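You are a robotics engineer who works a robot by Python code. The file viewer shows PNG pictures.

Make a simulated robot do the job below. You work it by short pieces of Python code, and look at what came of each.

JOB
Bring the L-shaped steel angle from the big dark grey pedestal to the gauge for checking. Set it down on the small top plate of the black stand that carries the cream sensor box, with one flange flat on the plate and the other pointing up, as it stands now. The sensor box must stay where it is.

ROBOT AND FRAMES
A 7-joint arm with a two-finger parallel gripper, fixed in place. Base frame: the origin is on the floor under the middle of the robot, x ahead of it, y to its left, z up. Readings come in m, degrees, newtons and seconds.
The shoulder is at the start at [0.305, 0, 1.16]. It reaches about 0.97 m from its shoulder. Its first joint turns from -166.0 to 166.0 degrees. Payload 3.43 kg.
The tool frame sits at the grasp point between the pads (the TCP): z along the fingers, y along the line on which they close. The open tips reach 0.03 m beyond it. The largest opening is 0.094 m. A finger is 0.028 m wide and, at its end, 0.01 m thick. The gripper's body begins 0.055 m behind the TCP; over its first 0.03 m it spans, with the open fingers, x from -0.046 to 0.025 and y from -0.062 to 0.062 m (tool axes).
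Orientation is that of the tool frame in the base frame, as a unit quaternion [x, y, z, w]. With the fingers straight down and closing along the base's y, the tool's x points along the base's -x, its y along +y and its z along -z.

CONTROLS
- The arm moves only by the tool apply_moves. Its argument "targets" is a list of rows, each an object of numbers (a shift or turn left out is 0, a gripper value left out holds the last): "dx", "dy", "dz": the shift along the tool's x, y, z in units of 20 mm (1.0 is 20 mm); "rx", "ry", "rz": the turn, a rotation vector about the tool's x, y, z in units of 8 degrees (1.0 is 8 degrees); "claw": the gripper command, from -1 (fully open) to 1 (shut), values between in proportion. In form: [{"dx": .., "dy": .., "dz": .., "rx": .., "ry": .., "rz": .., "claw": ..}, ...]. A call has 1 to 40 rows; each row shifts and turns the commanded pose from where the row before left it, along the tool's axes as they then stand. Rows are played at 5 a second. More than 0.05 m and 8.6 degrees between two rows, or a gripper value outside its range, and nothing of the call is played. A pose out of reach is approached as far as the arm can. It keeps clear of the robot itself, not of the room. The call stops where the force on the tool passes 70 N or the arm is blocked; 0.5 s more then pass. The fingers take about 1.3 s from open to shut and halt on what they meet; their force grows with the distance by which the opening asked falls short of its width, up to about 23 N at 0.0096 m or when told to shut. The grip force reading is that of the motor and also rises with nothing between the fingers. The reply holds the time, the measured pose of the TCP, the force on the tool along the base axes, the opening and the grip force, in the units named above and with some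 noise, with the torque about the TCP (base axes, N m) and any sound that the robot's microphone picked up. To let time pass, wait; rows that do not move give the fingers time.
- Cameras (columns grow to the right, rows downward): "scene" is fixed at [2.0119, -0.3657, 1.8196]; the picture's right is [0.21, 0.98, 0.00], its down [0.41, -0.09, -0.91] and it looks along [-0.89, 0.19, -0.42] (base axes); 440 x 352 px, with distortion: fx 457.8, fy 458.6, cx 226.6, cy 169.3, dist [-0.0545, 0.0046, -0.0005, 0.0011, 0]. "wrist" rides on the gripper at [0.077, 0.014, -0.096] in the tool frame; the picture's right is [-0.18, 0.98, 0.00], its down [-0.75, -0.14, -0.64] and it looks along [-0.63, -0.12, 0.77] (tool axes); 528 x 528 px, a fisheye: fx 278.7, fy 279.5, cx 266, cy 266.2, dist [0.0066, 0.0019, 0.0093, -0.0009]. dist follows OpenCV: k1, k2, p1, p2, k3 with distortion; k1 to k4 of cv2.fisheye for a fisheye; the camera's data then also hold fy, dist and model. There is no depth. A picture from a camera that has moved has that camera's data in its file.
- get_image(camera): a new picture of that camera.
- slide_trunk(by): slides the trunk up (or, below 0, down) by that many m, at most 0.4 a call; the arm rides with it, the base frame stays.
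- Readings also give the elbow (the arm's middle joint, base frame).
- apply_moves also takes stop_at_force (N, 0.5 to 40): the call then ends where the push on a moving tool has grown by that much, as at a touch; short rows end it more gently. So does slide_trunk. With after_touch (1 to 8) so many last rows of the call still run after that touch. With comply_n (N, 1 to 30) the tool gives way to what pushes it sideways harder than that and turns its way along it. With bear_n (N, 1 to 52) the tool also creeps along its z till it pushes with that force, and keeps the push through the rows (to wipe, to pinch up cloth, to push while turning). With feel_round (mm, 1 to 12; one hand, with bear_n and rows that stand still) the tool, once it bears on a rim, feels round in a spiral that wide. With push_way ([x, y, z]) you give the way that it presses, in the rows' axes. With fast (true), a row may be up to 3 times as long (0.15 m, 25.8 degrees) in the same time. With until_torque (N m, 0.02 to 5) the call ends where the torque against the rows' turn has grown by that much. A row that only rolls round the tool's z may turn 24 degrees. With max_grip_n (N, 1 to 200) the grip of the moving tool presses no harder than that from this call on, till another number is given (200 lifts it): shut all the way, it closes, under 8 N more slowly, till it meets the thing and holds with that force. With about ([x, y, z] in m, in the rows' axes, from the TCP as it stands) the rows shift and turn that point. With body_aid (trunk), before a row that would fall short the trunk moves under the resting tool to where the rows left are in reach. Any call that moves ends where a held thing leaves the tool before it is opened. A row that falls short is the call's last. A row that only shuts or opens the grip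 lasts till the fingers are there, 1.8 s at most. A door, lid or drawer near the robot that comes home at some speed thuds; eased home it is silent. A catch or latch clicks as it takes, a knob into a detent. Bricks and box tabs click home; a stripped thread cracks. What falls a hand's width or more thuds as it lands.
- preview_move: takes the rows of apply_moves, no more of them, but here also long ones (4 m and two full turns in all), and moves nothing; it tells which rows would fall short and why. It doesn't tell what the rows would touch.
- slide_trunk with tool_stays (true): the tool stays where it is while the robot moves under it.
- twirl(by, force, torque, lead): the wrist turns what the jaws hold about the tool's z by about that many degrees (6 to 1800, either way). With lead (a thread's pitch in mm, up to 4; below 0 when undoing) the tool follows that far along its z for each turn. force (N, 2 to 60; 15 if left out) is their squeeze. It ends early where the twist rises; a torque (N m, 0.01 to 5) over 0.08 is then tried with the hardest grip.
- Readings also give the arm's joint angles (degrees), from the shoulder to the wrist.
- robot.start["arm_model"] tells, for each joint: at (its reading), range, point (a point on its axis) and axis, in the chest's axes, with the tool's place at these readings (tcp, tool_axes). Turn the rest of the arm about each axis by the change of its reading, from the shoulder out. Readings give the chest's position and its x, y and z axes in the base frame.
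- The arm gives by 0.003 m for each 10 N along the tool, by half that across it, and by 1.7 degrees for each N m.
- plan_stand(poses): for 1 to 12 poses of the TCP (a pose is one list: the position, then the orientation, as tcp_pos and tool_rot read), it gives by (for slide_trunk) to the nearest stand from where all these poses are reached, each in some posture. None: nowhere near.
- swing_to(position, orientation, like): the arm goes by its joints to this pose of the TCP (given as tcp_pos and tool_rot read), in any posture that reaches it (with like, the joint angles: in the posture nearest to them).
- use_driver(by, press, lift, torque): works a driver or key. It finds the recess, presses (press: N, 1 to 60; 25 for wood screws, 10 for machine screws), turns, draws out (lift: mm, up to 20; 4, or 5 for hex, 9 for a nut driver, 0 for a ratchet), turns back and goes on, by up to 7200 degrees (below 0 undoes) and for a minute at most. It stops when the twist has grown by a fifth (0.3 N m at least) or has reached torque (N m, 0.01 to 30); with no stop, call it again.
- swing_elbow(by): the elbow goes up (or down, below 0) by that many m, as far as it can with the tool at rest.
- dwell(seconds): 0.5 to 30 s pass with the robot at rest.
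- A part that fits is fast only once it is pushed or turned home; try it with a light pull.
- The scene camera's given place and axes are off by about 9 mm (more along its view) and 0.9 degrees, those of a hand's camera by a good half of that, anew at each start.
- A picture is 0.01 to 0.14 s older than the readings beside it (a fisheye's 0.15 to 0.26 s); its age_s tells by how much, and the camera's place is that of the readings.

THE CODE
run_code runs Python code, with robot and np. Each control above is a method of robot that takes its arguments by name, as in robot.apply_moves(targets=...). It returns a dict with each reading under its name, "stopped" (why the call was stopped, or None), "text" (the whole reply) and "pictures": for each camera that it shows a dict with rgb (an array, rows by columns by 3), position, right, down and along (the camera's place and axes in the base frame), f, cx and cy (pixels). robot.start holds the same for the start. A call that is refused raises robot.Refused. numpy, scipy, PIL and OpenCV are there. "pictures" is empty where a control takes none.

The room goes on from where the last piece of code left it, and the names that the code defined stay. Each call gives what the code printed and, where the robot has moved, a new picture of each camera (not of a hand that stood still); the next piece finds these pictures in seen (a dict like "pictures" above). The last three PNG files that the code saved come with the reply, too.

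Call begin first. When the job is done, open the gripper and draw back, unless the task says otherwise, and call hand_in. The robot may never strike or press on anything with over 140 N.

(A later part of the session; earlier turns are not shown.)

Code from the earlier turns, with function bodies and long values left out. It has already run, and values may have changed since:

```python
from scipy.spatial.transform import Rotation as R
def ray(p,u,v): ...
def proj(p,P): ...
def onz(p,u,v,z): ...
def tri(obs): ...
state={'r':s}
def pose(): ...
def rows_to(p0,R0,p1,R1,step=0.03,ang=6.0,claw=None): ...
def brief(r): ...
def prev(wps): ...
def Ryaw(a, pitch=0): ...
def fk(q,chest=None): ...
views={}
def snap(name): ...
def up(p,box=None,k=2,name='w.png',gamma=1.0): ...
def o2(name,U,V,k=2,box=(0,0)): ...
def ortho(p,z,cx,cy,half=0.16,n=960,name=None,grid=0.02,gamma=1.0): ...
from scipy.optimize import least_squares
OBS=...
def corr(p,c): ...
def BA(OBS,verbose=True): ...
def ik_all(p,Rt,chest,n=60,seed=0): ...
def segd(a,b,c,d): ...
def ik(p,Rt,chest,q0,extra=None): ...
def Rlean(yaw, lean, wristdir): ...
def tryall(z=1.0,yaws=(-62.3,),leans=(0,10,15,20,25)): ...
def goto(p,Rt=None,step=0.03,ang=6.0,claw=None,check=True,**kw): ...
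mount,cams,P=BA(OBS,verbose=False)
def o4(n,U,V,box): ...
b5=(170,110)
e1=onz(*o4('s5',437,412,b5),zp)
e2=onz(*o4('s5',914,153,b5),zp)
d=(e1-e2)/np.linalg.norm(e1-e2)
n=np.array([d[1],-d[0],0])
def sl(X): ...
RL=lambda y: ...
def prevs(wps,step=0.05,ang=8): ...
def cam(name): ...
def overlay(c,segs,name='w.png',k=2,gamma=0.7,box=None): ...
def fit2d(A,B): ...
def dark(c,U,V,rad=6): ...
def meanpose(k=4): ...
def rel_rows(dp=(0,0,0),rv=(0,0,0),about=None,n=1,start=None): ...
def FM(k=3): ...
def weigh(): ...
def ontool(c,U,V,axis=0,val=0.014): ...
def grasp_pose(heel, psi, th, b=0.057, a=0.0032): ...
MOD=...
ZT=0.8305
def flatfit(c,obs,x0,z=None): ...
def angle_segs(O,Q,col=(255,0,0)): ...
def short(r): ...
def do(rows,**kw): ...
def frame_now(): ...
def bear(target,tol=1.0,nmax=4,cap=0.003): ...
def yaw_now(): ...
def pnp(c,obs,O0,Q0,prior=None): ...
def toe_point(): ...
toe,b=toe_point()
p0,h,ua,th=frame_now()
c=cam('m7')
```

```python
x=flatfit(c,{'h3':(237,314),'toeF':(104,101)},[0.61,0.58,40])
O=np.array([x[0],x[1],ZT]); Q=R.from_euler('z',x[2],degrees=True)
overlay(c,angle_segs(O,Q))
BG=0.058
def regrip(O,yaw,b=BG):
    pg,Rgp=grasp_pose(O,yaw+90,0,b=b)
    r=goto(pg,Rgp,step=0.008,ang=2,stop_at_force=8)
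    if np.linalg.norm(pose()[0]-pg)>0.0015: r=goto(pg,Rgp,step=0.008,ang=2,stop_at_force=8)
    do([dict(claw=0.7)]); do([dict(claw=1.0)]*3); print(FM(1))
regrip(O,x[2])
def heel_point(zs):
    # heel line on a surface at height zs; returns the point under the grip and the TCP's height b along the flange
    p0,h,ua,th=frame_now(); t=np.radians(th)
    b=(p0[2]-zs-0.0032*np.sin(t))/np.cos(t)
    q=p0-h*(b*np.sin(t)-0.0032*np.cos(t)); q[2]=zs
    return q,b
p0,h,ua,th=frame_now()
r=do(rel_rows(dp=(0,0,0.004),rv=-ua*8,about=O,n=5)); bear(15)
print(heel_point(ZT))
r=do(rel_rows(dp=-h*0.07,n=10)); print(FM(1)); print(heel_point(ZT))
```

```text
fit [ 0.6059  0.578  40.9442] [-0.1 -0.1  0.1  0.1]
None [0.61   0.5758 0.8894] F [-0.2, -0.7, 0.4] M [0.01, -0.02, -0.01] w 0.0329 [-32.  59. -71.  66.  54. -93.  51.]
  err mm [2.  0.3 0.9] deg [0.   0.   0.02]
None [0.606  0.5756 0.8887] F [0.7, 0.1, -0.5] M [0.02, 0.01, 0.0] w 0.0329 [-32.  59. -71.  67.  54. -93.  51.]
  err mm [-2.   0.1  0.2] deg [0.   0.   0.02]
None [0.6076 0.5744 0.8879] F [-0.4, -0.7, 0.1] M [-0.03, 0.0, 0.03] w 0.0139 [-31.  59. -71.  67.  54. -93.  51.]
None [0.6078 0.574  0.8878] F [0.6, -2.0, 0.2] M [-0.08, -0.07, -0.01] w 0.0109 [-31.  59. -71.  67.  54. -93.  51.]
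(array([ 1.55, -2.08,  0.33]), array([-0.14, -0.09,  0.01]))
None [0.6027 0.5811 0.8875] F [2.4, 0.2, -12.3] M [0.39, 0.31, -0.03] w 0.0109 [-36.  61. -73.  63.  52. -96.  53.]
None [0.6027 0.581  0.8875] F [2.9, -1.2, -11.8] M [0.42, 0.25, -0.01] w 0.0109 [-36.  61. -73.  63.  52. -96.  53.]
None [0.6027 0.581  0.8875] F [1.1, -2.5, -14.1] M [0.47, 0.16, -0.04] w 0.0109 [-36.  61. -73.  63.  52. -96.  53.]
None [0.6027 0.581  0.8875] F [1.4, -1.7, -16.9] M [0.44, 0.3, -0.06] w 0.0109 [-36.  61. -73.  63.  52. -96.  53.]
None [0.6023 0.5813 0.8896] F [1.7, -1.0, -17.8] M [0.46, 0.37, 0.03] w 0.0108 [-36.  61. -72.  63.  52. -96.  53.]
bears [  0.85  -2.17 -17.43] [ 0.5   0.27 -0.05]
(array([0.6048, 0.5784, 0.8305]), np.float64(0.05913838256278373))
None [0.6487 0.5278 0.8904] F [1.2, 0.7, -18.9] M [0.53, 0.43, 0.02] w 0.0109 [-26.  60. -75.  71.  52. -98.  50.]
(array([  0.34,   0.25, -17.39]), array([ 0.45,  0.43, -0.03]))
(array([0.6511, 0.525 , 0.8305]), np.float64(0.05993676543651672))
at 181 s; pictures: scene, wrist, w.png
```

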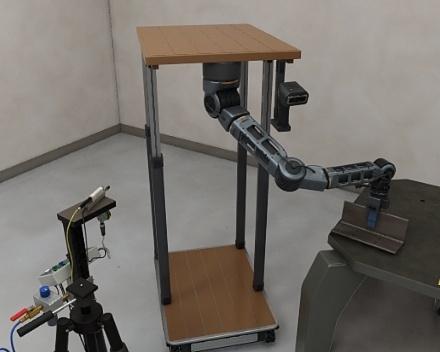

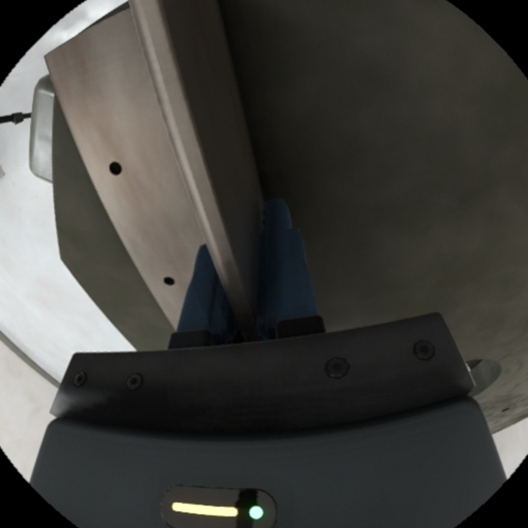

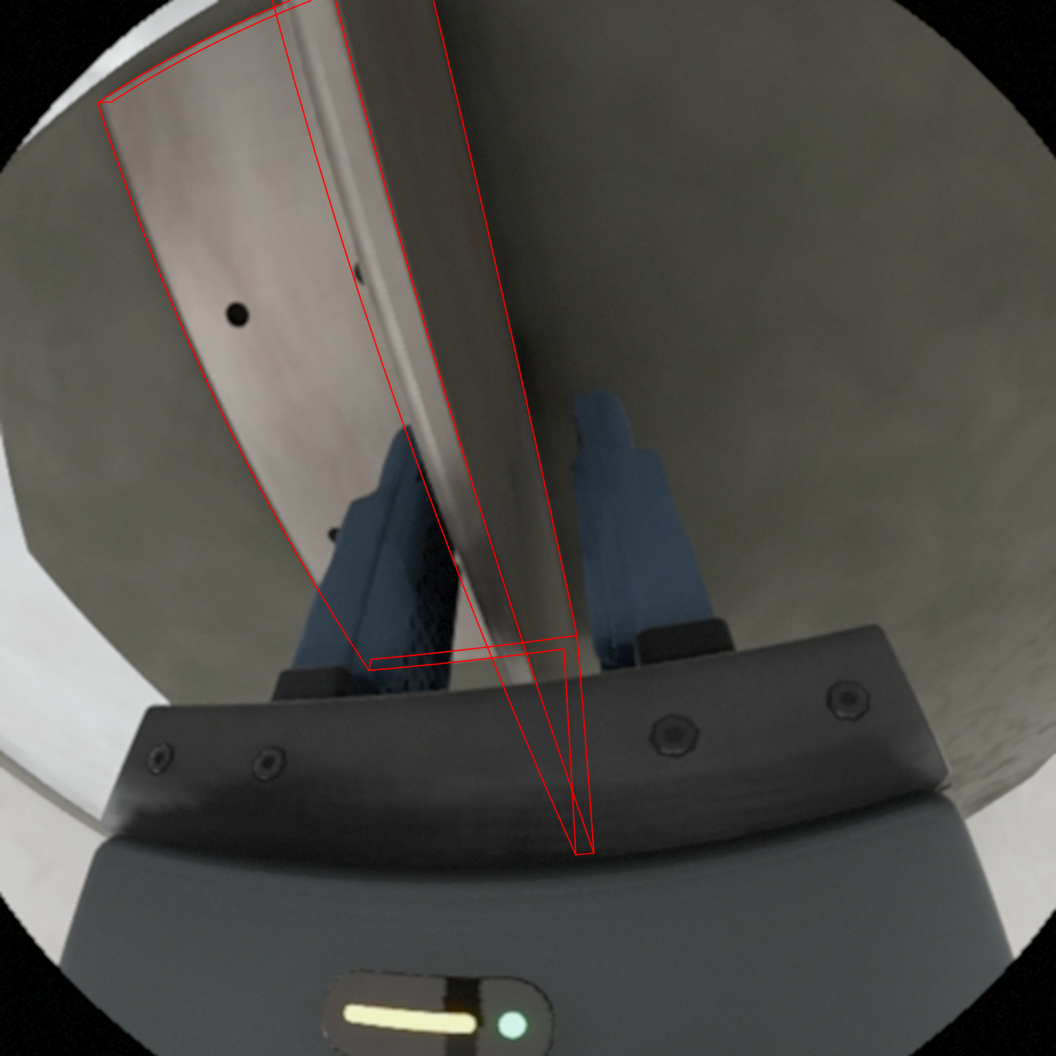

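```python
def safe(rows,**kw):
    t_=robot.preview_move(targets=rows)['text']
    if 'every row' not in t_: print('NOT MOVED',t_); return None
    return do(rows,**kw)
q,b=heel_point(ZT); p0,h,ua,th=frame_now()
r=safe(rel_rows(rv=-ua*(25-th),about=q,n=8))
print(FM(1),heel_point(ZT))
if r:
  for i in range(7):
    left=125-yaw_now()
    if left<2: break
    F,M=FM(1); q,b=heel_point(ZT)
    dz=0.001 if -F[2]<17 else 0
    r=safe(rel_rows(dp=(0,0.005,dz),rv=(0,0,min(15,left)),about=q,n=6))
    if r is None or r['grip_width']>0.0135 or r['stopped']: break
print(frame_now(),yaw_now(),heel_point(ZT))
c=cam('m8'); up(c,gamma=0.7)
```

```text
None [0.6374 0.5409 0.8877] F [2.6, -4.8, -8.0] M [-0.05, 0.35, 0.47] w 0.0117 [ -82.   48.   35.   59.  -52. -104.    5.]
(array([ 0.29, -5.96, -7.98]), array([0.23, 0.05, 0.64])) (array([0.6536, 0.523 , 0.8305]), np.float64(0.06202267612661985))
None [0.6301 0.544  0.8894] F [-1.7, 0.3, -10.0] M [0.58, 0.46, -0.47] w 0.0116 [ -84.   43.   32.   67.  -48. -102.   -8.]
None [0.6299 0.5426 0.8898] F [-2.1, -2.5, -8.5] M [0.67, 0.31, -0.32] w 0.012 [-84.  39.  30.  74. -44. -99. -22.]
None [0.628  0.5412 0.8911] F [-0.7, -1.1, -12.5] M [0.51, 0.59, -0.19] w 0.0112 [-84.  35.  27.  80. -38. -98. -36.]
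None [0.627  0.5398 0.8917] F [-0.3, -3.2, -11.9] M [0.34, 0.74, -0.22] w 0.0112 [-82.  32.  25.  85. -32. -95. -50.]
None [0.6304 0.5373 0.8923] F [1.6, -1.5, -11.8] M [0.13, 0.65, -0.39] w 0.0113 [-80.  29.  23.  89. -24. -94. -65.]
None [0.6313 0.5417 0.8929] F [0.8, 0.3, -13.4] M [-0.14, 0.68, -0.27] w 0.0112 [-80.  29.  24.  90. -21. -93. -74.]
(array([0.6313, 0.5417, 0.8929]), array([-0.8164, -0.5775,  0.    ]), array([-0.5775,  0.8164,  0.    ]), np.float64(24.493659671317854)) 125.27823019317536 (array([0.6516, 0.5561, 0.8305]), np.float64(0.0671129930314936))
at 199 s; pictures: scene, wrist, w.png
```

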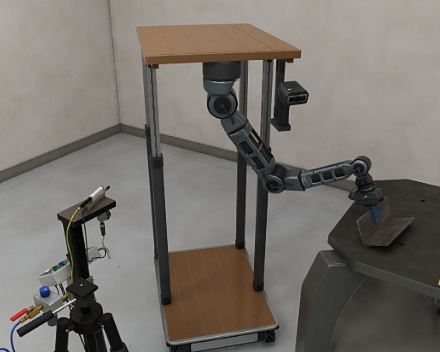

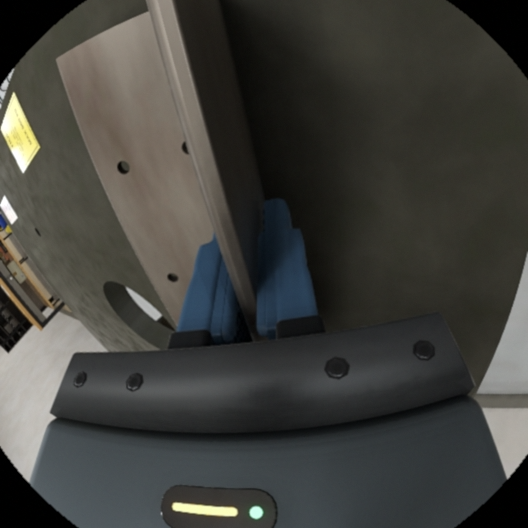

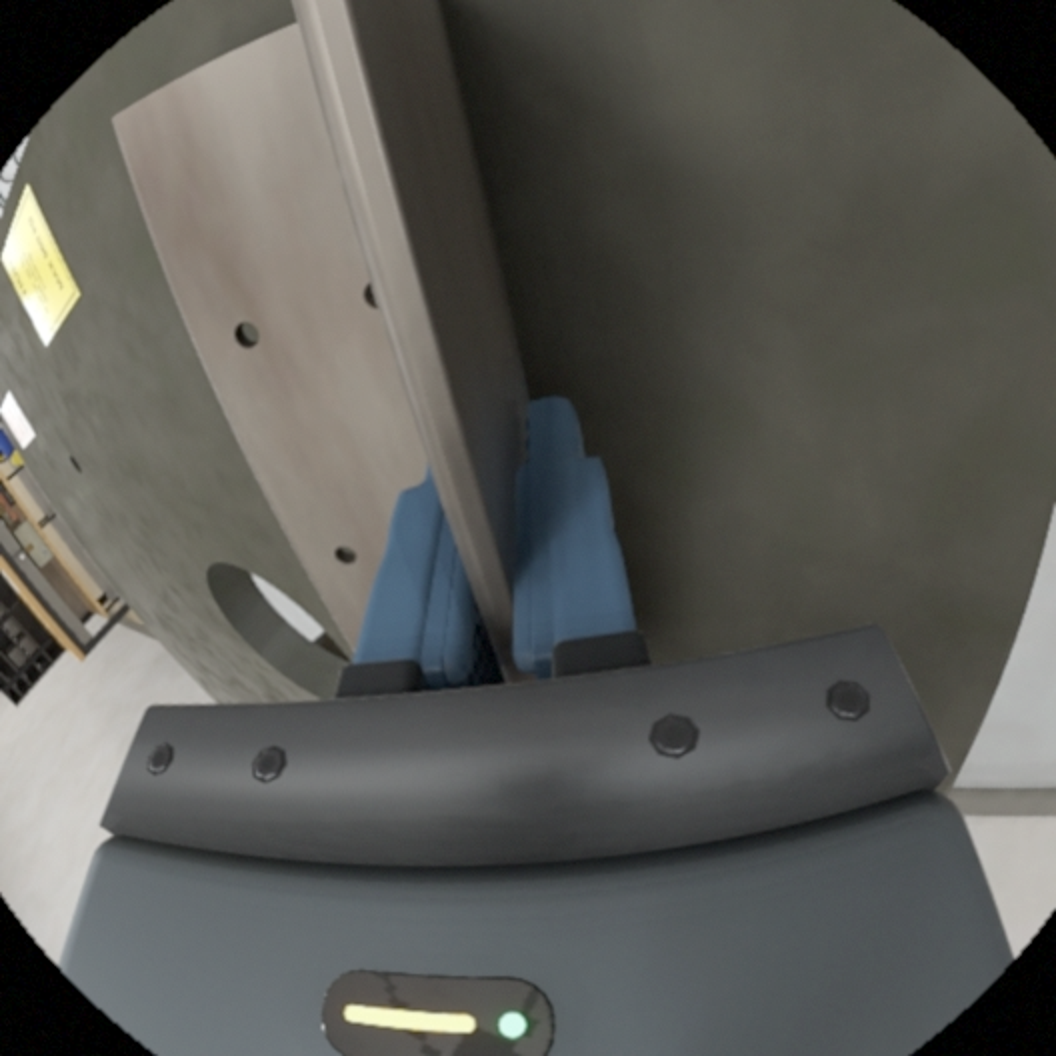

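```python
for tgt in (16,8,0):
    q,b=heel_point(ZT); p0,h,ua,th=frame_now()
    r=safe(rel_rows(rv=ua*(th-tgt),about=q,n=4))
    if r is None: break
bear(2,tol=2)
print(frame_now())
r=do([dict(claw=0.2)]); print(FM(1))
r=robot.slide_trunk(by=0.08,stop_at_force=8); state['r']=r; short(r); print(r['chest position'],r['elbow'])
c=cam('m9'); up(c,gamma=0.7)
```

```text
None [0.64   0.5457 0.8961] F [-1.3, 1.4, -11.0] M [-0.44, 0.49, -0.01] w 0.0111 [-77.  34.  24.  83. -20. -99. -77.]
None [0.6468 0.5503 0.8968] F [0.9, 1.8, -11.9] M [-0.27, 0.53, -0.02] w 0.0111 [ -74.   40.   25.   75.  -20. -104.  -78.]
None [0.6552 0.5549 0.8975] F [-0.2, 0.8, -14.6] M [-0.31, 0.46, 0.01] w 0.0111 [ -71.   45.   25.   65.  -20. -107.  -79.]
None [0.6554 0.555  0.8975] F [-0.5, -1.7, -7.8] M [-0.39, 0.63, -0.03] w 0.0111 [ -71.   45.   25.   65.  -20. -107.  -79.]
None [0.6554 0.555  0.8975] F [-1.2, -2.2, -1.8] M [-0.43, 0.54, -0.02] w 0.0111 [ -71.   46.   25.   65.  -20. -107.  -79.]
bears [-1.69 -3.06 -1.56] [-0.44  0.55  0.  ]
(array([0.6554, 0.555 , 0.8975]), array([-0.8127, -0.5827,  0.    ]), array([-0.5827,  0.8127,  0.    ]), np.float64(0.16792369262490622))
None [0.6552 0.5554 0.8975] F [-0.4, 0.4, -0.2] M [0.04, -0.02, 0.0] w 0.0378 [ -71.   46.   25.   65.  -20. -107.  -78.]
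(array([-0.27, -0.07,  0.02]), array([0., 0., 0.]))
None [0.6554 0.5575 0.9763] F [0.0, -0.6, 0.7] M [0.02, -0.03, 0.04] w 0.0378 [ -71.   46.   25.   65.  -20. -107.  -78.]
[0.3071, 0.0018, 1.3744] [0.4227, 0.2915, 1.1168]
at 213 s; pictures: scene, wrist, w.png
```

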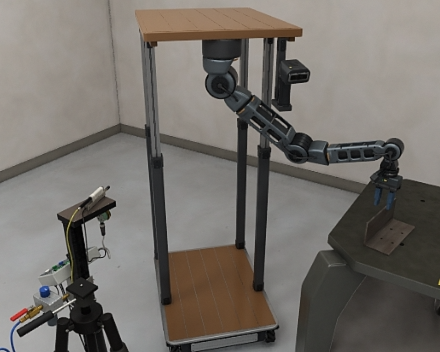

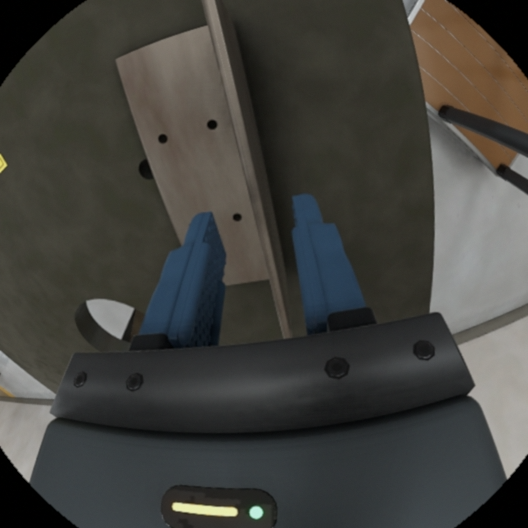

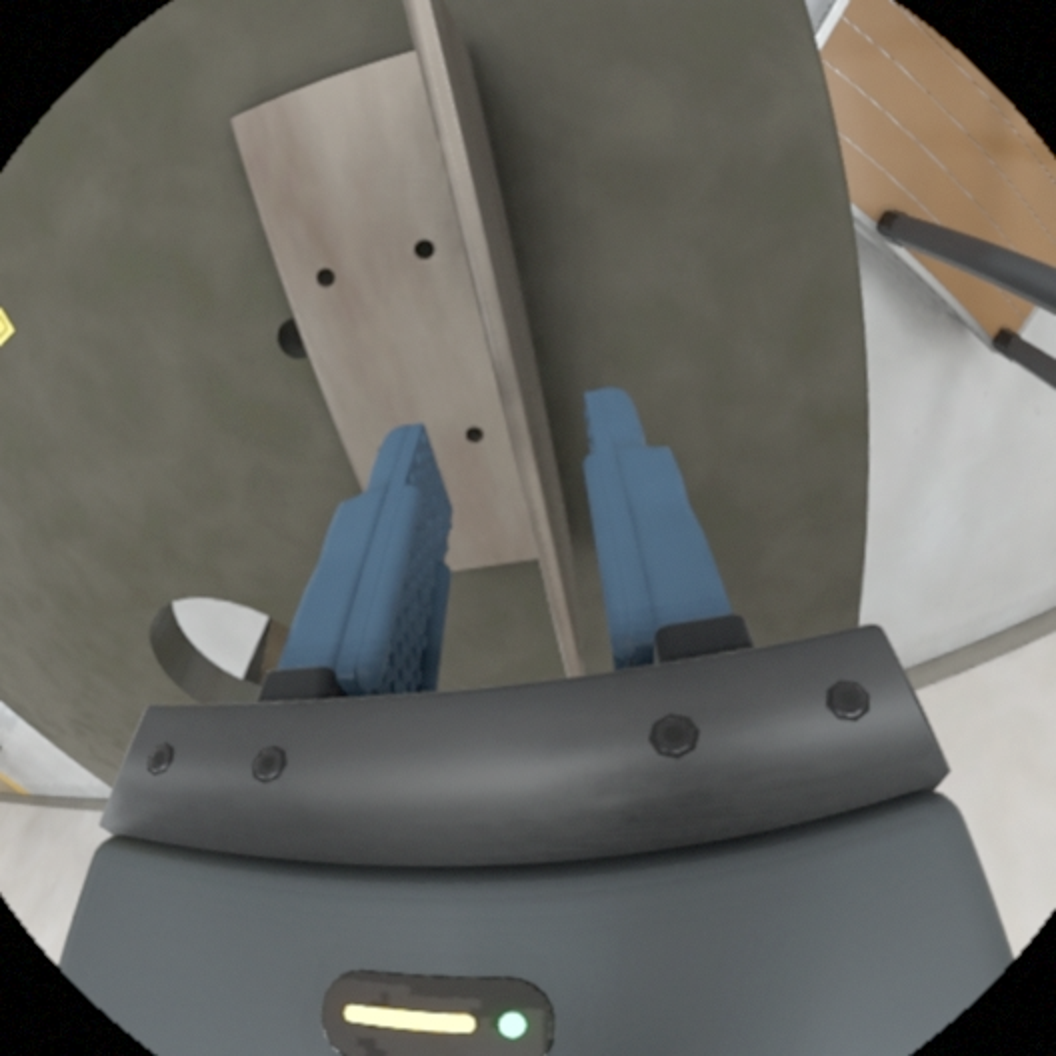

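```python
x=flatfit(c,{'h3':(325,277),'h4':(424,249),'h2':(474,434),'toeF':(231,122)},[0.655,0.556,125])
OA=np.array([x[0],x[1],ZT]); yawP=x[2]
r=goto(np.array([0.655,0.555,1.0]),Ryaw(125),step=0.015)
r=goto(np.array([0.62,0.47,1.02]),Rlean(125,20,215),step=0.02,ang=4)
ch=np.array(state['r']['chest position']); q0=np.array(state['r']['joint angles'])
pt=np.array([0.64,0.46,1.04]); Rt=Rlean(125,20,215)
q1,cst=ik(pt,Rt,ch,[-15,55,-75,85,40,-95,-20],lambda q,pts:[(q[2]+75)*0.01]); print(q1.round(1),cst)
path=[fk(q0+(q1-q0)*a,ch) for a in np.linspace(0,1,9)]
for x_ in path: print(x_[0].round(3),x_[2][3].round(3))
if min(x_[0][2] for x_ in path)>1.0 and cst<1e-6:
    r=robot.swing_to(position=pt.tolist(),orientation=Rt.as_quat().tolist(),like=q1.tolist()); state['r']=r; brief(r)
```

```text
fit [  0.6494   0.5574 126.0889] [-0.1  0.5 -0.2  0.2  0.6  0.3 -0.4 -1. ]
None [0.6544 0.5522 1.0018] F [-0.4, 0.0, -1.3] M [0.0, -0.01, -0.02] w 0.0378 [ -71.   46.   25.   68.  -19. -110.  -79.]
  err mm [-0.6 -2.8  1.8] deg [-0.   -0.26 -0.18]
None [0.62   0.4716 1.0195] F [0.2, 0.2, 0.1] M [0.0, -0.03, 0.02] w 0.0378 [ -78.   25.   25.  105.  -17. -108.  -79.]
  err mm [ 0.   1.6 -0.5] deg [0.28 0.27 0.01]
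[  -7.3   49.8  -75.   105.8   34.  -102.1  -30.2] 4.379971312011e-29
[0.619 0.471 1.022] [0.362 0.198 1.027]
[0.621 0.508 1.069] [0.392 0.209 1.04 ]
[0.622 0.534 1.11 ] [0.425 0.214 1.053]
[0.621 0.55  1.139] [0.459 0.211 1.066]
[0.62  0.557 1.152] [0.495 0.2   1.078]
[0.62  0.553 1.148] [0.529 0.181 1.091]
[0.623 0.537 1.127] [0.561 0.154 1.102]
[0.631 0.507 1.089] [0.59  0.12  1.113]
[0.64 0.46 1.04] [0.612 0.078 1.124]
{'stopped': None, 'time_s': 219.1, 'tcp_pos': [0.6392, 0.4588, 1.0392], 'tool_rot': [0.872, -0.457, 0.082, -0.155], 'ft_force': [-0.6, 0.0, -0.5], 'moment': [-0.02, -0.01, -0.03], 'grip_width': 0.0378, 'gripper_force': 0.0, 'joint angles': [-6.9, 51.6, -76.6, 106.2, 35.4, -101.6, -28.2], 'elbow': [0.6205, 0.0731, 1.1331]}
at 219 s; pictures: scene, wrist
```

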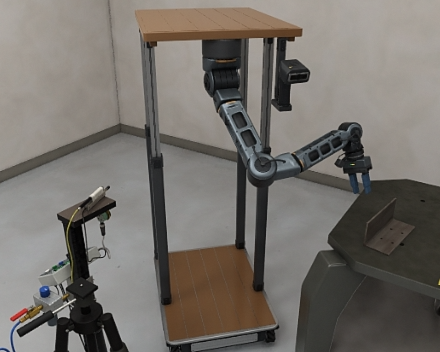

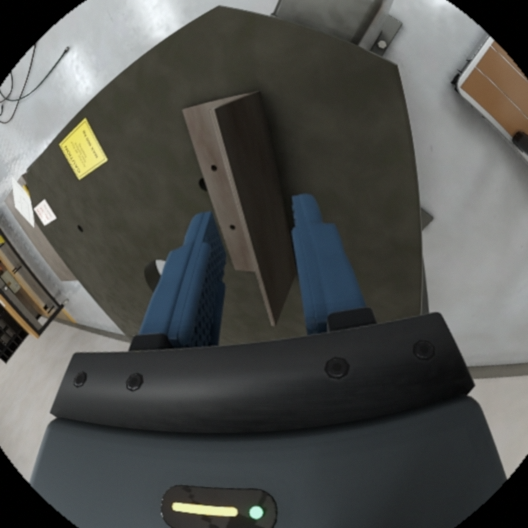

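```python
SH=np.array([0.307,0.0,0.0])
def path_rows(f,N,ramp=True):
    u=np.arange(N+1)/N
    if ramp:
        v=np.minimum(1,np.minimum(np.arange(1,N+1),np.arange(N,0,-1))/5.); u=np.concatenate([[0],np.cumsum(v)/v.sum()])
    ps=[f(a) for a in u]; rows=[]
    for (pa,Ra),(pb,Rb) in zip(ps[:-1],ps[1:]): rows+=rows_to(pa,Ra,pb,Rb,0.049,8.5)
    return rows
SL=0.040
heelS=e1+SL*d+0.070*n
azP=np.degrees(np.arctan2(*(OA-SH)[[1,0]])); rhoP=np.hypot(*(OA-SH)[:2])
azS=np.degrees(np.arctan2(*(heelS-SH)[[1,0]])); rhoS=np.hypot(*(heelS-SH)[:2])
psiS=np.degrees(np.arctan2(-n[1],-n[0]))
print(azP,rhoP,azS,rhoS,psiS)
THC=62; ZC=1.05
def carry(u,b=BG,z=ZC):
    az=azP+(azS-azP)*u; rho=rhoP+(rhoS-rhoP)*u-0.04*np.sin(np.pi*u); psi=(yawP+90)+(psiS-(yawP+90))*u
    hp=SH+np.array([rho*np.cos(np.radians(az)),rho*np.sin(np.radians(az)),z])
    return grasp_pose(hp,psi,THC,b=b)
r=goto(*carry(0),step=0.02,ang=4); print(r['elbow'])
for a,b_ in ((0,0.5),(0.5,1.0)):
    r=safe(path_rows(lambda u:carry(a+(b_-a)*u),36))
    if r is None: break
    print(r['elbow'],r['time_s'],pose()[0]-carry(b_)[0])
c=cam('r1')
def stand_segs():
    s_=[(P[a],P[b_],(255,0,0)) for a,b_ in ['AB','BC','CD','DA']]
    s_+=[(e1,e2,(0,255,0)),(P['tail'],P['tail']-d*0.09,(0,255,0))]
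    return s_
overlay(c,stand_segs(),gamma=0.9)
```

```text
58.43638923615513 0.6541291781457288 -78.0936252621075 0.651763974340764 62.563083835545626
None [0.6093 0.5295 1.0808] F [-0.3, 0.3, 0.4] M [0.03, -0.01, 0.02] w 0.0378 [-11.  52. -91. 112.  -8. -90. -14.]
  err mm [0.1 1.4 0.7] deg [-0.15  0.2   0.18]
[0.6074, 0.1004, 1.124]
None [ 0.8759 -0.0697  1.0792] F [0.8, -0.8, 0.9] M [-0.01, 0.03, -0.04] w 0.0378 [  54.   50.  -92.  115.  -12. -102.  -10.]
[0.5155, -0.2278, 1.1139] 229.9 [ 0.0027  0.0025 -0.0009]
None [ 0.469  -0.5927  1.0801] F [-0.6, 0.0, 0.6] M [0.04, 0.0, 0.0] w 0.0378 [ 113.   51.  -84.  103.  -12. -106.   -6.]
[0.22, -0.3059, 1.1244] 237.4 [0.0046 0.0009 0.    ]
at 238 s; pictures: scene, wrist, w.png
```

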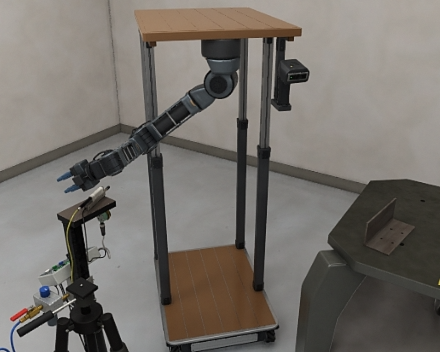

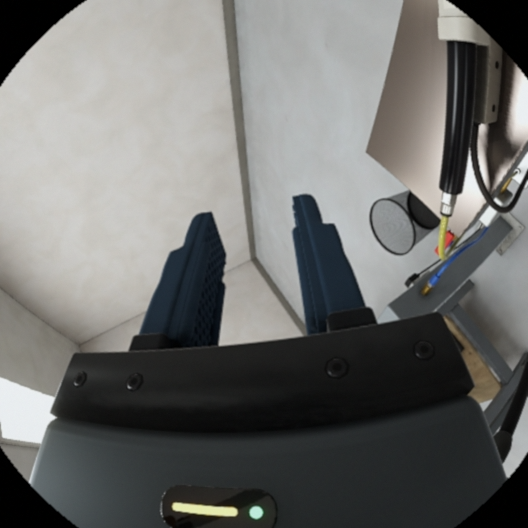

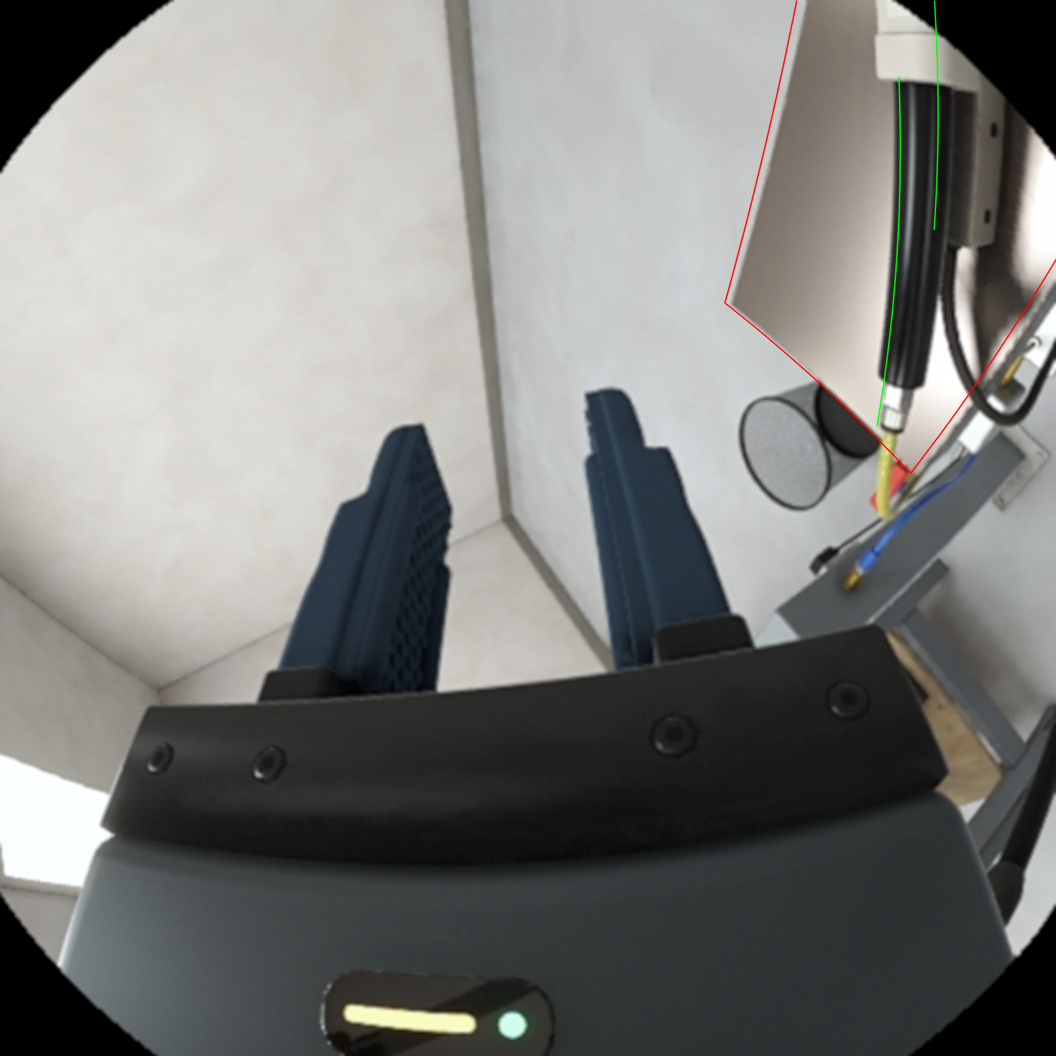

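```python
def stand_pose(s_,t_,z_,th,b=BG): return grasp_pose(e1+s_*d+t_*n+[0,0,z_],psiS,th,b=b)
r=goto(*stand_pose(0.033,0.074,0.06,52),step=0.012,ang=3,claw=0.77); print(r['elbow'])
r=goto(*stand_pose(0.033,0.076,0.025,45),step=0.008,ang=2,stop_at_force=5); print(r['elbow'])
c=cam('r2'); overlay(c,stand_segs(),gamma=0.9,name='a.png')
r=goto(*stand_pose(0.033,0.05,0.025,22),step=0.008,ang=3,stop_at_force=5); print(r['elbow'])
c=cam('r3'); overlay(c,stand_segs(),gamma=0.9,name='b.png')
r=goto(*stand_pose(0.028,0.03,0.025,0),step=0.008,ang=3,stop_at_force=5); print(r['elbow'])
c=cam('r4'); overlay(c,stand_segs(),gamma=0.9,name='c.png')
```

```text
None [ 0.454  -0.5994  1.0406] F [-0.2, 0.0, 0.3] M [-0.01, 0.03, 0.01] w 0.0109 [ 115.   48.  -81.  101.   -5. -102.   -8.]
  err mm [ 0.4 -0.1 -1.6] deg [-0.06 -0.13  0.21]
[0.2118, -0.2897, 1.1067]
None [ 0.4505 -0.6053  1.0145] F [0.3, -0.5, 0.0] M [-0.02, -0.03, 0.01] w 0.0109 [ 114.   46.  -78.   97.    1. -100.  -10.]
  err mm [0.2 0.2 2.2] deg [ 0.08  0.09 -0.42]
[0.2184, -0.2867, 1.1004]
None [ 0.4535 -0.5995  1.0231] F [-0.2, -0.4, -0.4] M [0.01, 0.04, 0.0] w 0.0109 [ 111.   48.  -65.   93.   23. -105.  -16.]
  err mm [ 0.4  0.6 -0.9] deg [-0.2   0.02 -0.03]
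[0.2263, -0.3017, 1.1193]
None [ 0.4477 -0.5999  1.0276] F [0.6, 0.8, -0.6] M [-0.03, -0.03, 0.01] w 0.0109 [ 108.   52.  -56.   80.   44. -109.  -20.]
  err mm [-0.1 -0.3  0.6] deg [ 0.06 -0.25  0.03]
[0.2312, -0.3237, 1.1425]
at 246 s; pictures: scene, wrist, a.png, b.png, c.png
```

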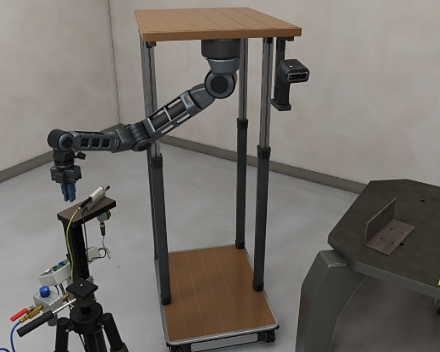

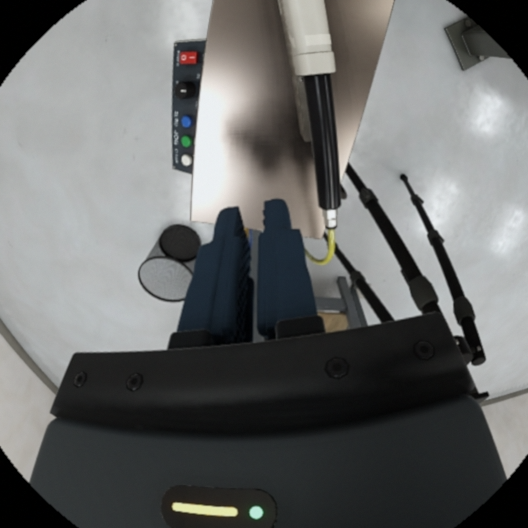

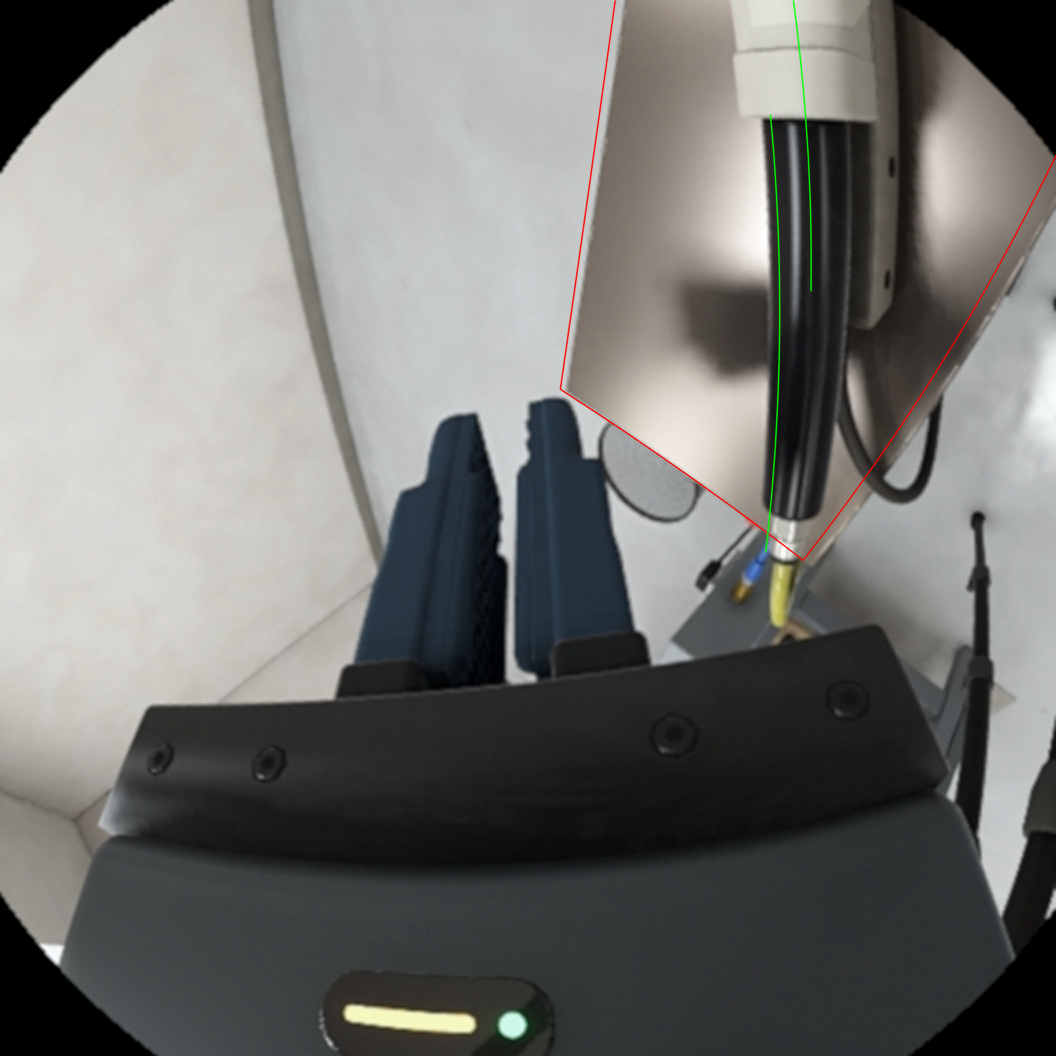

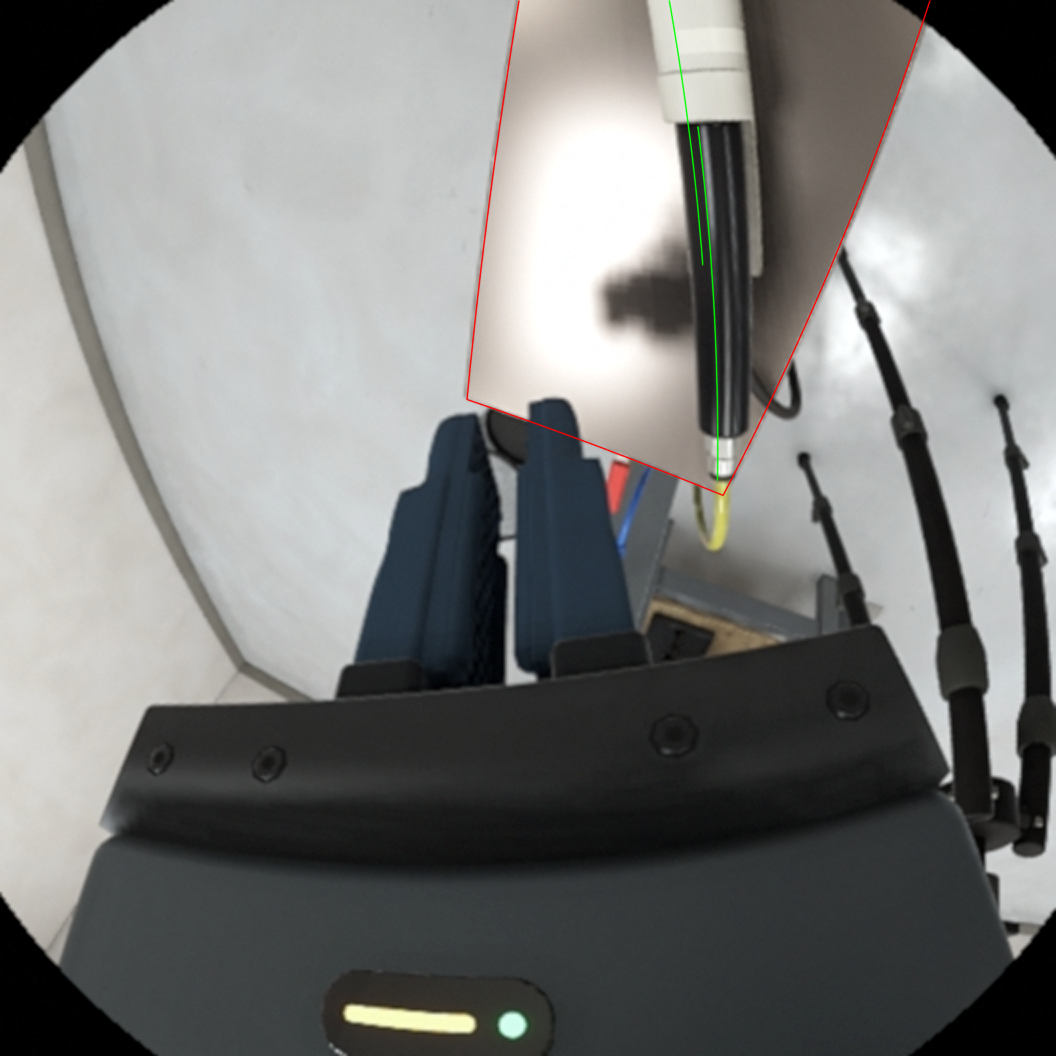

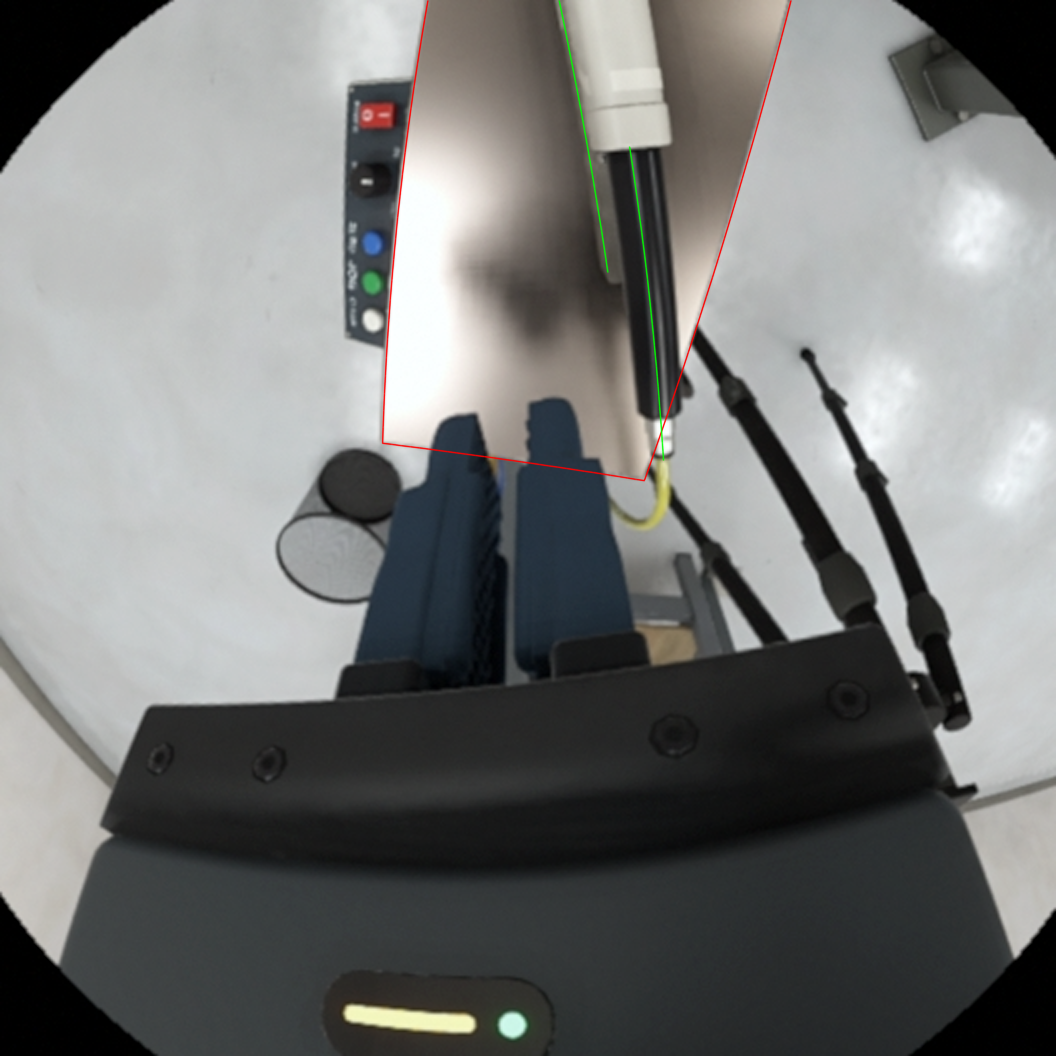

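```python
OBS['C'].update({'r1':(732,304),'r2':(568,392),'r3':(468,399),'r4':(383,442)})
OBS['tail'].update({'r1':(891,430),'r2':(785,562),'r3':(722,479),'r4':(664,456)})
OBS['green']['r4']=(372,282)
mount2,cams2,P2=BA(OBS,verbose=False)
print(np.degrees(mount2[:3]),mount2[3:])
for k in ['A','B','C','D','tail']: print(k,sl(P2[k]),sl(P[k]))
for v in ['r1','r2','r3','r4']: print(v,(cams2[v]['position']-corr(views[v],mount2)['position']),[ (proj(cams2[v],P2[k])[0]*2+.5-OBS[k][v]).round(1) for k in ('C','tail')])
r=goto(*stand_pose(0.02,0.05,-0.015,0),step=0.008,stop_at_force=4)
r=do(rel_rows(dp=(0,0,-0.02),n=16),stop_at_force=3)
F,M=FM(2); print(F,pose()[0],pose()[0][2]-0.03)
r=do(rel_rows(dp=(0,0,0.06),n=4))
```

```text
[0.25   0.3755 0.577 ] [ 0.0035 -0.0012  0.0073]
A [-0.1033 -0.0761 -0.003 ] [-0.1031 -0.0758  0.001 ]
B [-0.1397  0.0175 -0.0036] [-0.1397  0.0178  0.0002]
C [ 0.0454  0.0888 -0.0028] [0.0458 0.0893 0.0002]
D [ 0.0831 -0.0047 -0.0055] [ 0.0834 -0.0045 -0.0017]
tail [ 0.05   -0.0066  0.0314] [ 0.0501 -0.0062  0.0354]
r1 [-0.0002  0.0002 -0.0002] [array([ 0.3, -0.2]), array([-0. , -0.1])]
r2 [-0.0012 -0.0012 -0.0011] [array([0.5, 0.8]), array([-0.8, -1.2])]
r3 [ 0.0003  0.0004 -0.0001] [array([ 0.2, -0.1]), array([0.2, 0.1])]
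r4 [ 0.0002 -0.0002  0.0004] [array([-0.6, -0.8]), array([0.3, 0.8])]
None [ 0.4307 -0.6144  0.9857] F [-0.1, -0.5, 0.7] M [-0.02, -0.02, 0.01] w 0.0109 [ 108.   51.  -57.   74.   42. -104.  -24.]
  err mm [-0.8 -0.8 -1.3] deg [0.3  0.28 0.03]
stopped in row 15: the force on the tool changed by as much as was asked; the commanded pose now lies on the row's line, as far along as the tool got [ 0.4315 -0.6136  0.9718] F [0.6, 0.6, -0.5] M [0.0, 0.0, -0.01] w 0.0109 [ 108.   50.  -58.   73.   41. -102.  -25.]
time_s: 252.4
tcp_pos: [0.4315, -0.6136, 0.9718]
tool_rot: [0.237, 0.972, 0.002, -0.004]
ft_force: [0.6, 0.6, -0.5]
moment: [0.0, 0.0, -0.01]
grip_width: 0.0109
gripper_force: 0.0
joint angles: [108.2, 50.0, -57.5, 73.3, 41.3, -102.4, -25.2]
elbow: [0.2347, -0.3155, 1.1344]
joints allow a turn about the tool's z of: [250.0, -160.0]
trunk travel left (down, up): [-0.491, -0.001]
chest position: [0.3075, -0.0006, 1.3738]
chest axes: [[1.0, 0.0, -0.0011], [0.0, 1.0, 0.0009], [0.0011, -0.0009, 1.0]]
stopped in row 15: the force on the tool changed by as much as was asked; the commanded pose now lies on the row's line, as far along as the tool got
[-0.055  0.02  -0.16 ] [ 0.4315 -0.6136  0.9719] 0.9419
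None [ 0.4305 -0.6134  1.0312] F [1.1, -0.3, 0.0] M [0.02, 0.01, -0.03] w 0.0109 [ 108.   53.  -55.   78.   43. -109.  -23.]
at 255 s; pictures: scene, wrist
```

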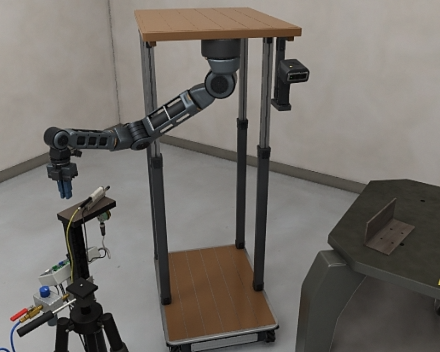

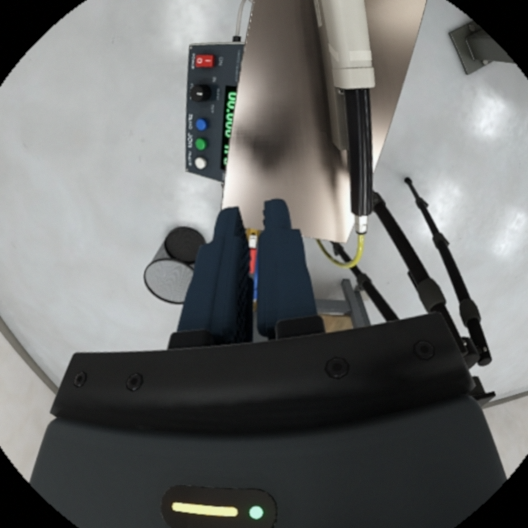

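```python
mount,cams,P=mount2,cams2,P2
zp=0.941
e1=onz(*o4('s5',437,412,b5),zp); e2=onz(*o4('s5',914,153,b5),zp)
d=(e1-e2)/np.linalg.norm(e1-e2); n=np.array([d[1],-d[0],0]); psiS=np.degrees(np.arctan2(-n[1],-n[0]))
print(e1,e2,psiS)
for k in ['A','B','C','D','tail','tip']: print(k,sl(P[k]))
for k in ['h1','h2','h3','h4','topN','topF','ph1','ph2']: print(k,P[k])
ZT=np.mean([P[k][2] for k in ['h1','h2','h3','h4']])-0.0068; print(ZT)
THC=40
r=goto(*carry(1,z=1.07),step=0.02,ang=5)
for a,b_ in ((1,0.5),(0.5,0)):
    r=safe(path_rows(lambda u:carry(a+(b_-a)*u,z=1.07),20))
    if r is None: break
    print(r['elbow'])
r=goto(*grasp_pose([OA[0],OA[1],ZT],yawP+90,0,b=0.16),step=0.02,ang=5,claw=0.1); print(r['elbow'])
c=cam('p1'); up(c,gamma=0.7)
```

```text
[ 0.4379 -0.5571  0.941 ] [ 0.3214 -0.4966  0.941 ] 62.5736374474275
A [-0.1029 -0.0762 -0.    ]
B [-0.1394  0.0174 -0.0006]
C [0.0457 0.0887 0.0002]
D [ 0.0835 -0.0048 -0.0025]
tail [ 0.0503 -0.0067  0.0344]
tip [-0.1839 -0.0095  0.0167]
h1 [0.4019 0.6007 0.8331]
h2 [0.4419 0.6217 0.8333]
h3 [0.3597 0.6808 0.8331]
h4 [0.3996 0.7017 0.8325]
topN [0.5085 0.5645 0.9294]
topF [0.3896 0.7896 0.9272]
ph1 [0.7478 0.6015 0.8268]
ph2 [0.4651 0.8866 0.8247]
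0.8262197752184425
None [ 0.4565 -0.6069  1.1176] F [-0.2, 0.7, -0.1] M [0.01, -0.02, 0.01] w 0.0109 [ 111.   55.  -70.  102.   14. -110.  -12.]
  err mm [-1.  -0.1  1.1] deg [ 0.01 -0.09  0.12]
None [ 0.8832 -0.0808  1.1169] F [-0.6, 0.4, 0.1] M [-0.04, 0.02, 0.04] w 0.0109 [  52.   58.  -79.  113.   20. -108.  -11.]
[0.5494, -0.2449, 1.1649]
None [0.6173 0.5382 1.1116] F [0.2, 1.2, -0.5] M [-0.02, -0.03, 0.0] w 0.0109 [-16.  63. -82. 107.  26. -96. -16.]
[0.6407, 0.1336, 1.1954]
None [0.654  0.5592 0.9867] F [0.5, 0.5, -0.1] M [0.02, -0.02, -0.02] w 0.0418 [-28.  61. -71.  66.  56. -94. -38.]
  err mm [ 2.  -0.   0.5] deg [ 0.15 -0.46  0.17]
[0.6044, 0.1977, 1.1946]
at 270 s; pictures: scene, wrist, w.png
```

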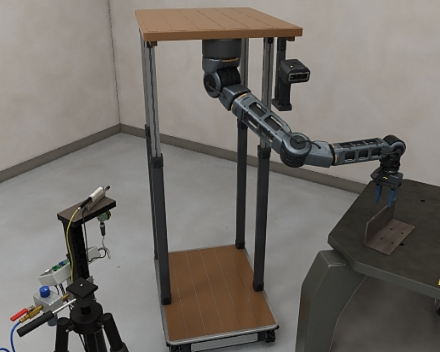

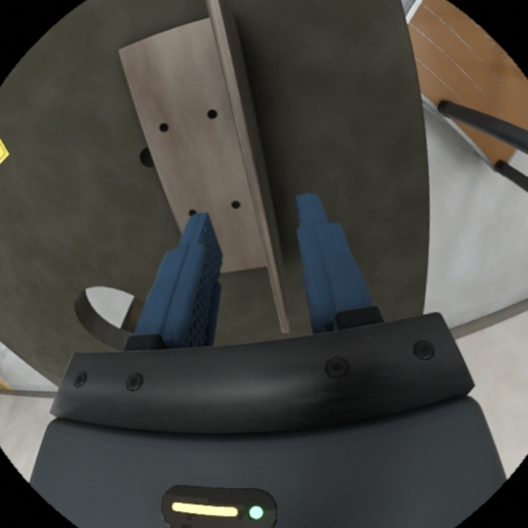

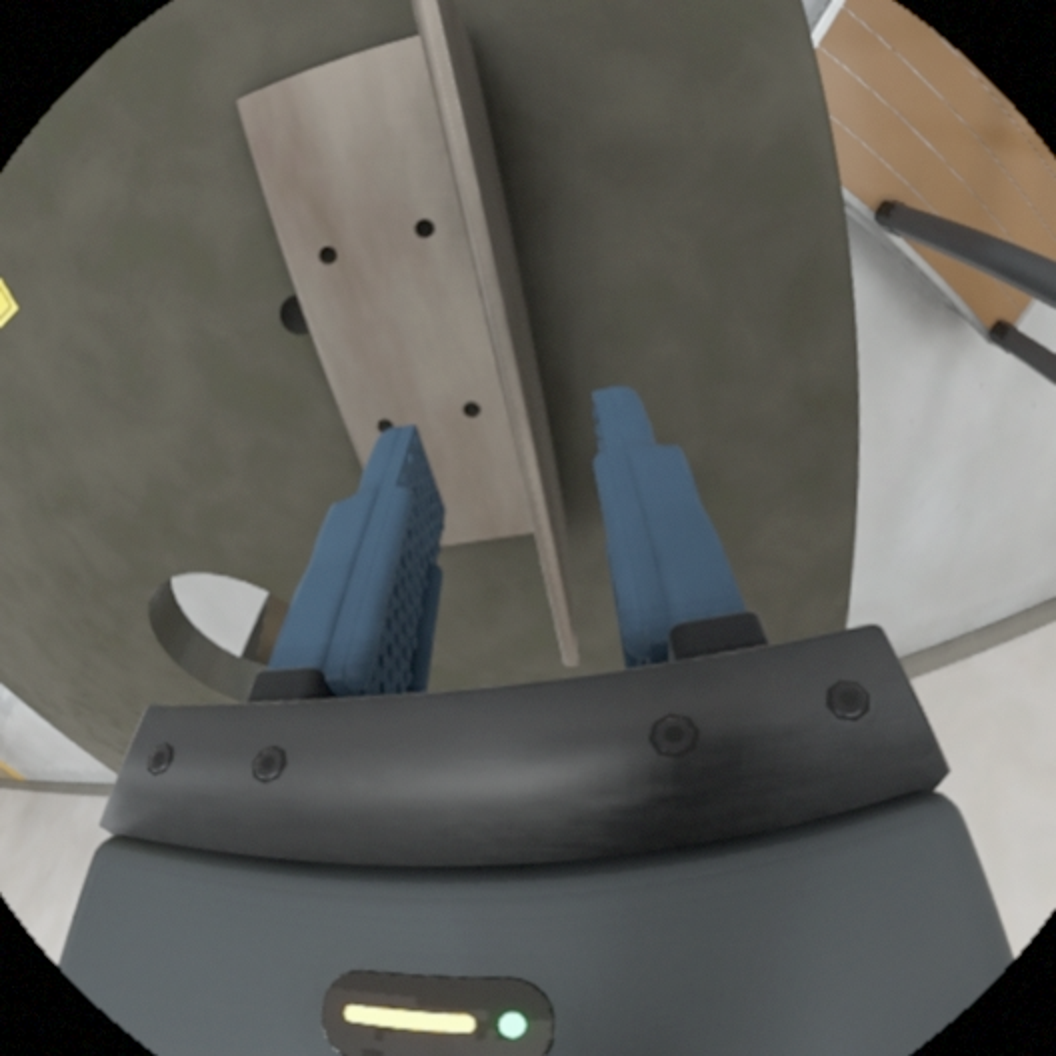

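```python
x=flatfit(c,{'h3':(328,255),'h4':(424,228),'h2':(471,409),'toeF':(237,101),'topN':(571,666)},[0.65,0.557,126])
OA=np.array([x[0],x[1],ZT]); yawP=x[2]; Q=R.from_euler('z',yawP,degrees=True)
r=goto(*grasp_pose(OA,yawP+90,0,b=0.155),step=0.01,ang=2)
r=robot.slide_trunk(by=-0.06,stop_at_force=8); state['r']=r; short(r)
c=cam('p2'); overlay(c,angle_segs(OA,Q))
```

```text
fit [  0.651    0.5573 125.7028] [ 0.1  0.2 -0.1  0.2 -0.   0.1  0.1 -0.2 -0.  -0.6]
None [0.6525 0.5602 0.9813] F [0.4, 0.0, -0.2] M [0.0, 0.02, 0.02] w 0.0418 [-28.  61. -71.  65.  56. -93. -38.]
  err mm [-1.1  1.1  0.1] deg [0.16 0.31 0.04]
None [0.6517 0.5592 0.9197] F [0.0, -0.3, -0.6] M [0.0, -0.03, 0.03] w 0.0418 [-28.  61. -72.  65.  57. -92. -38.]
at 276 s; pictures: scene, wrist, w.png
```

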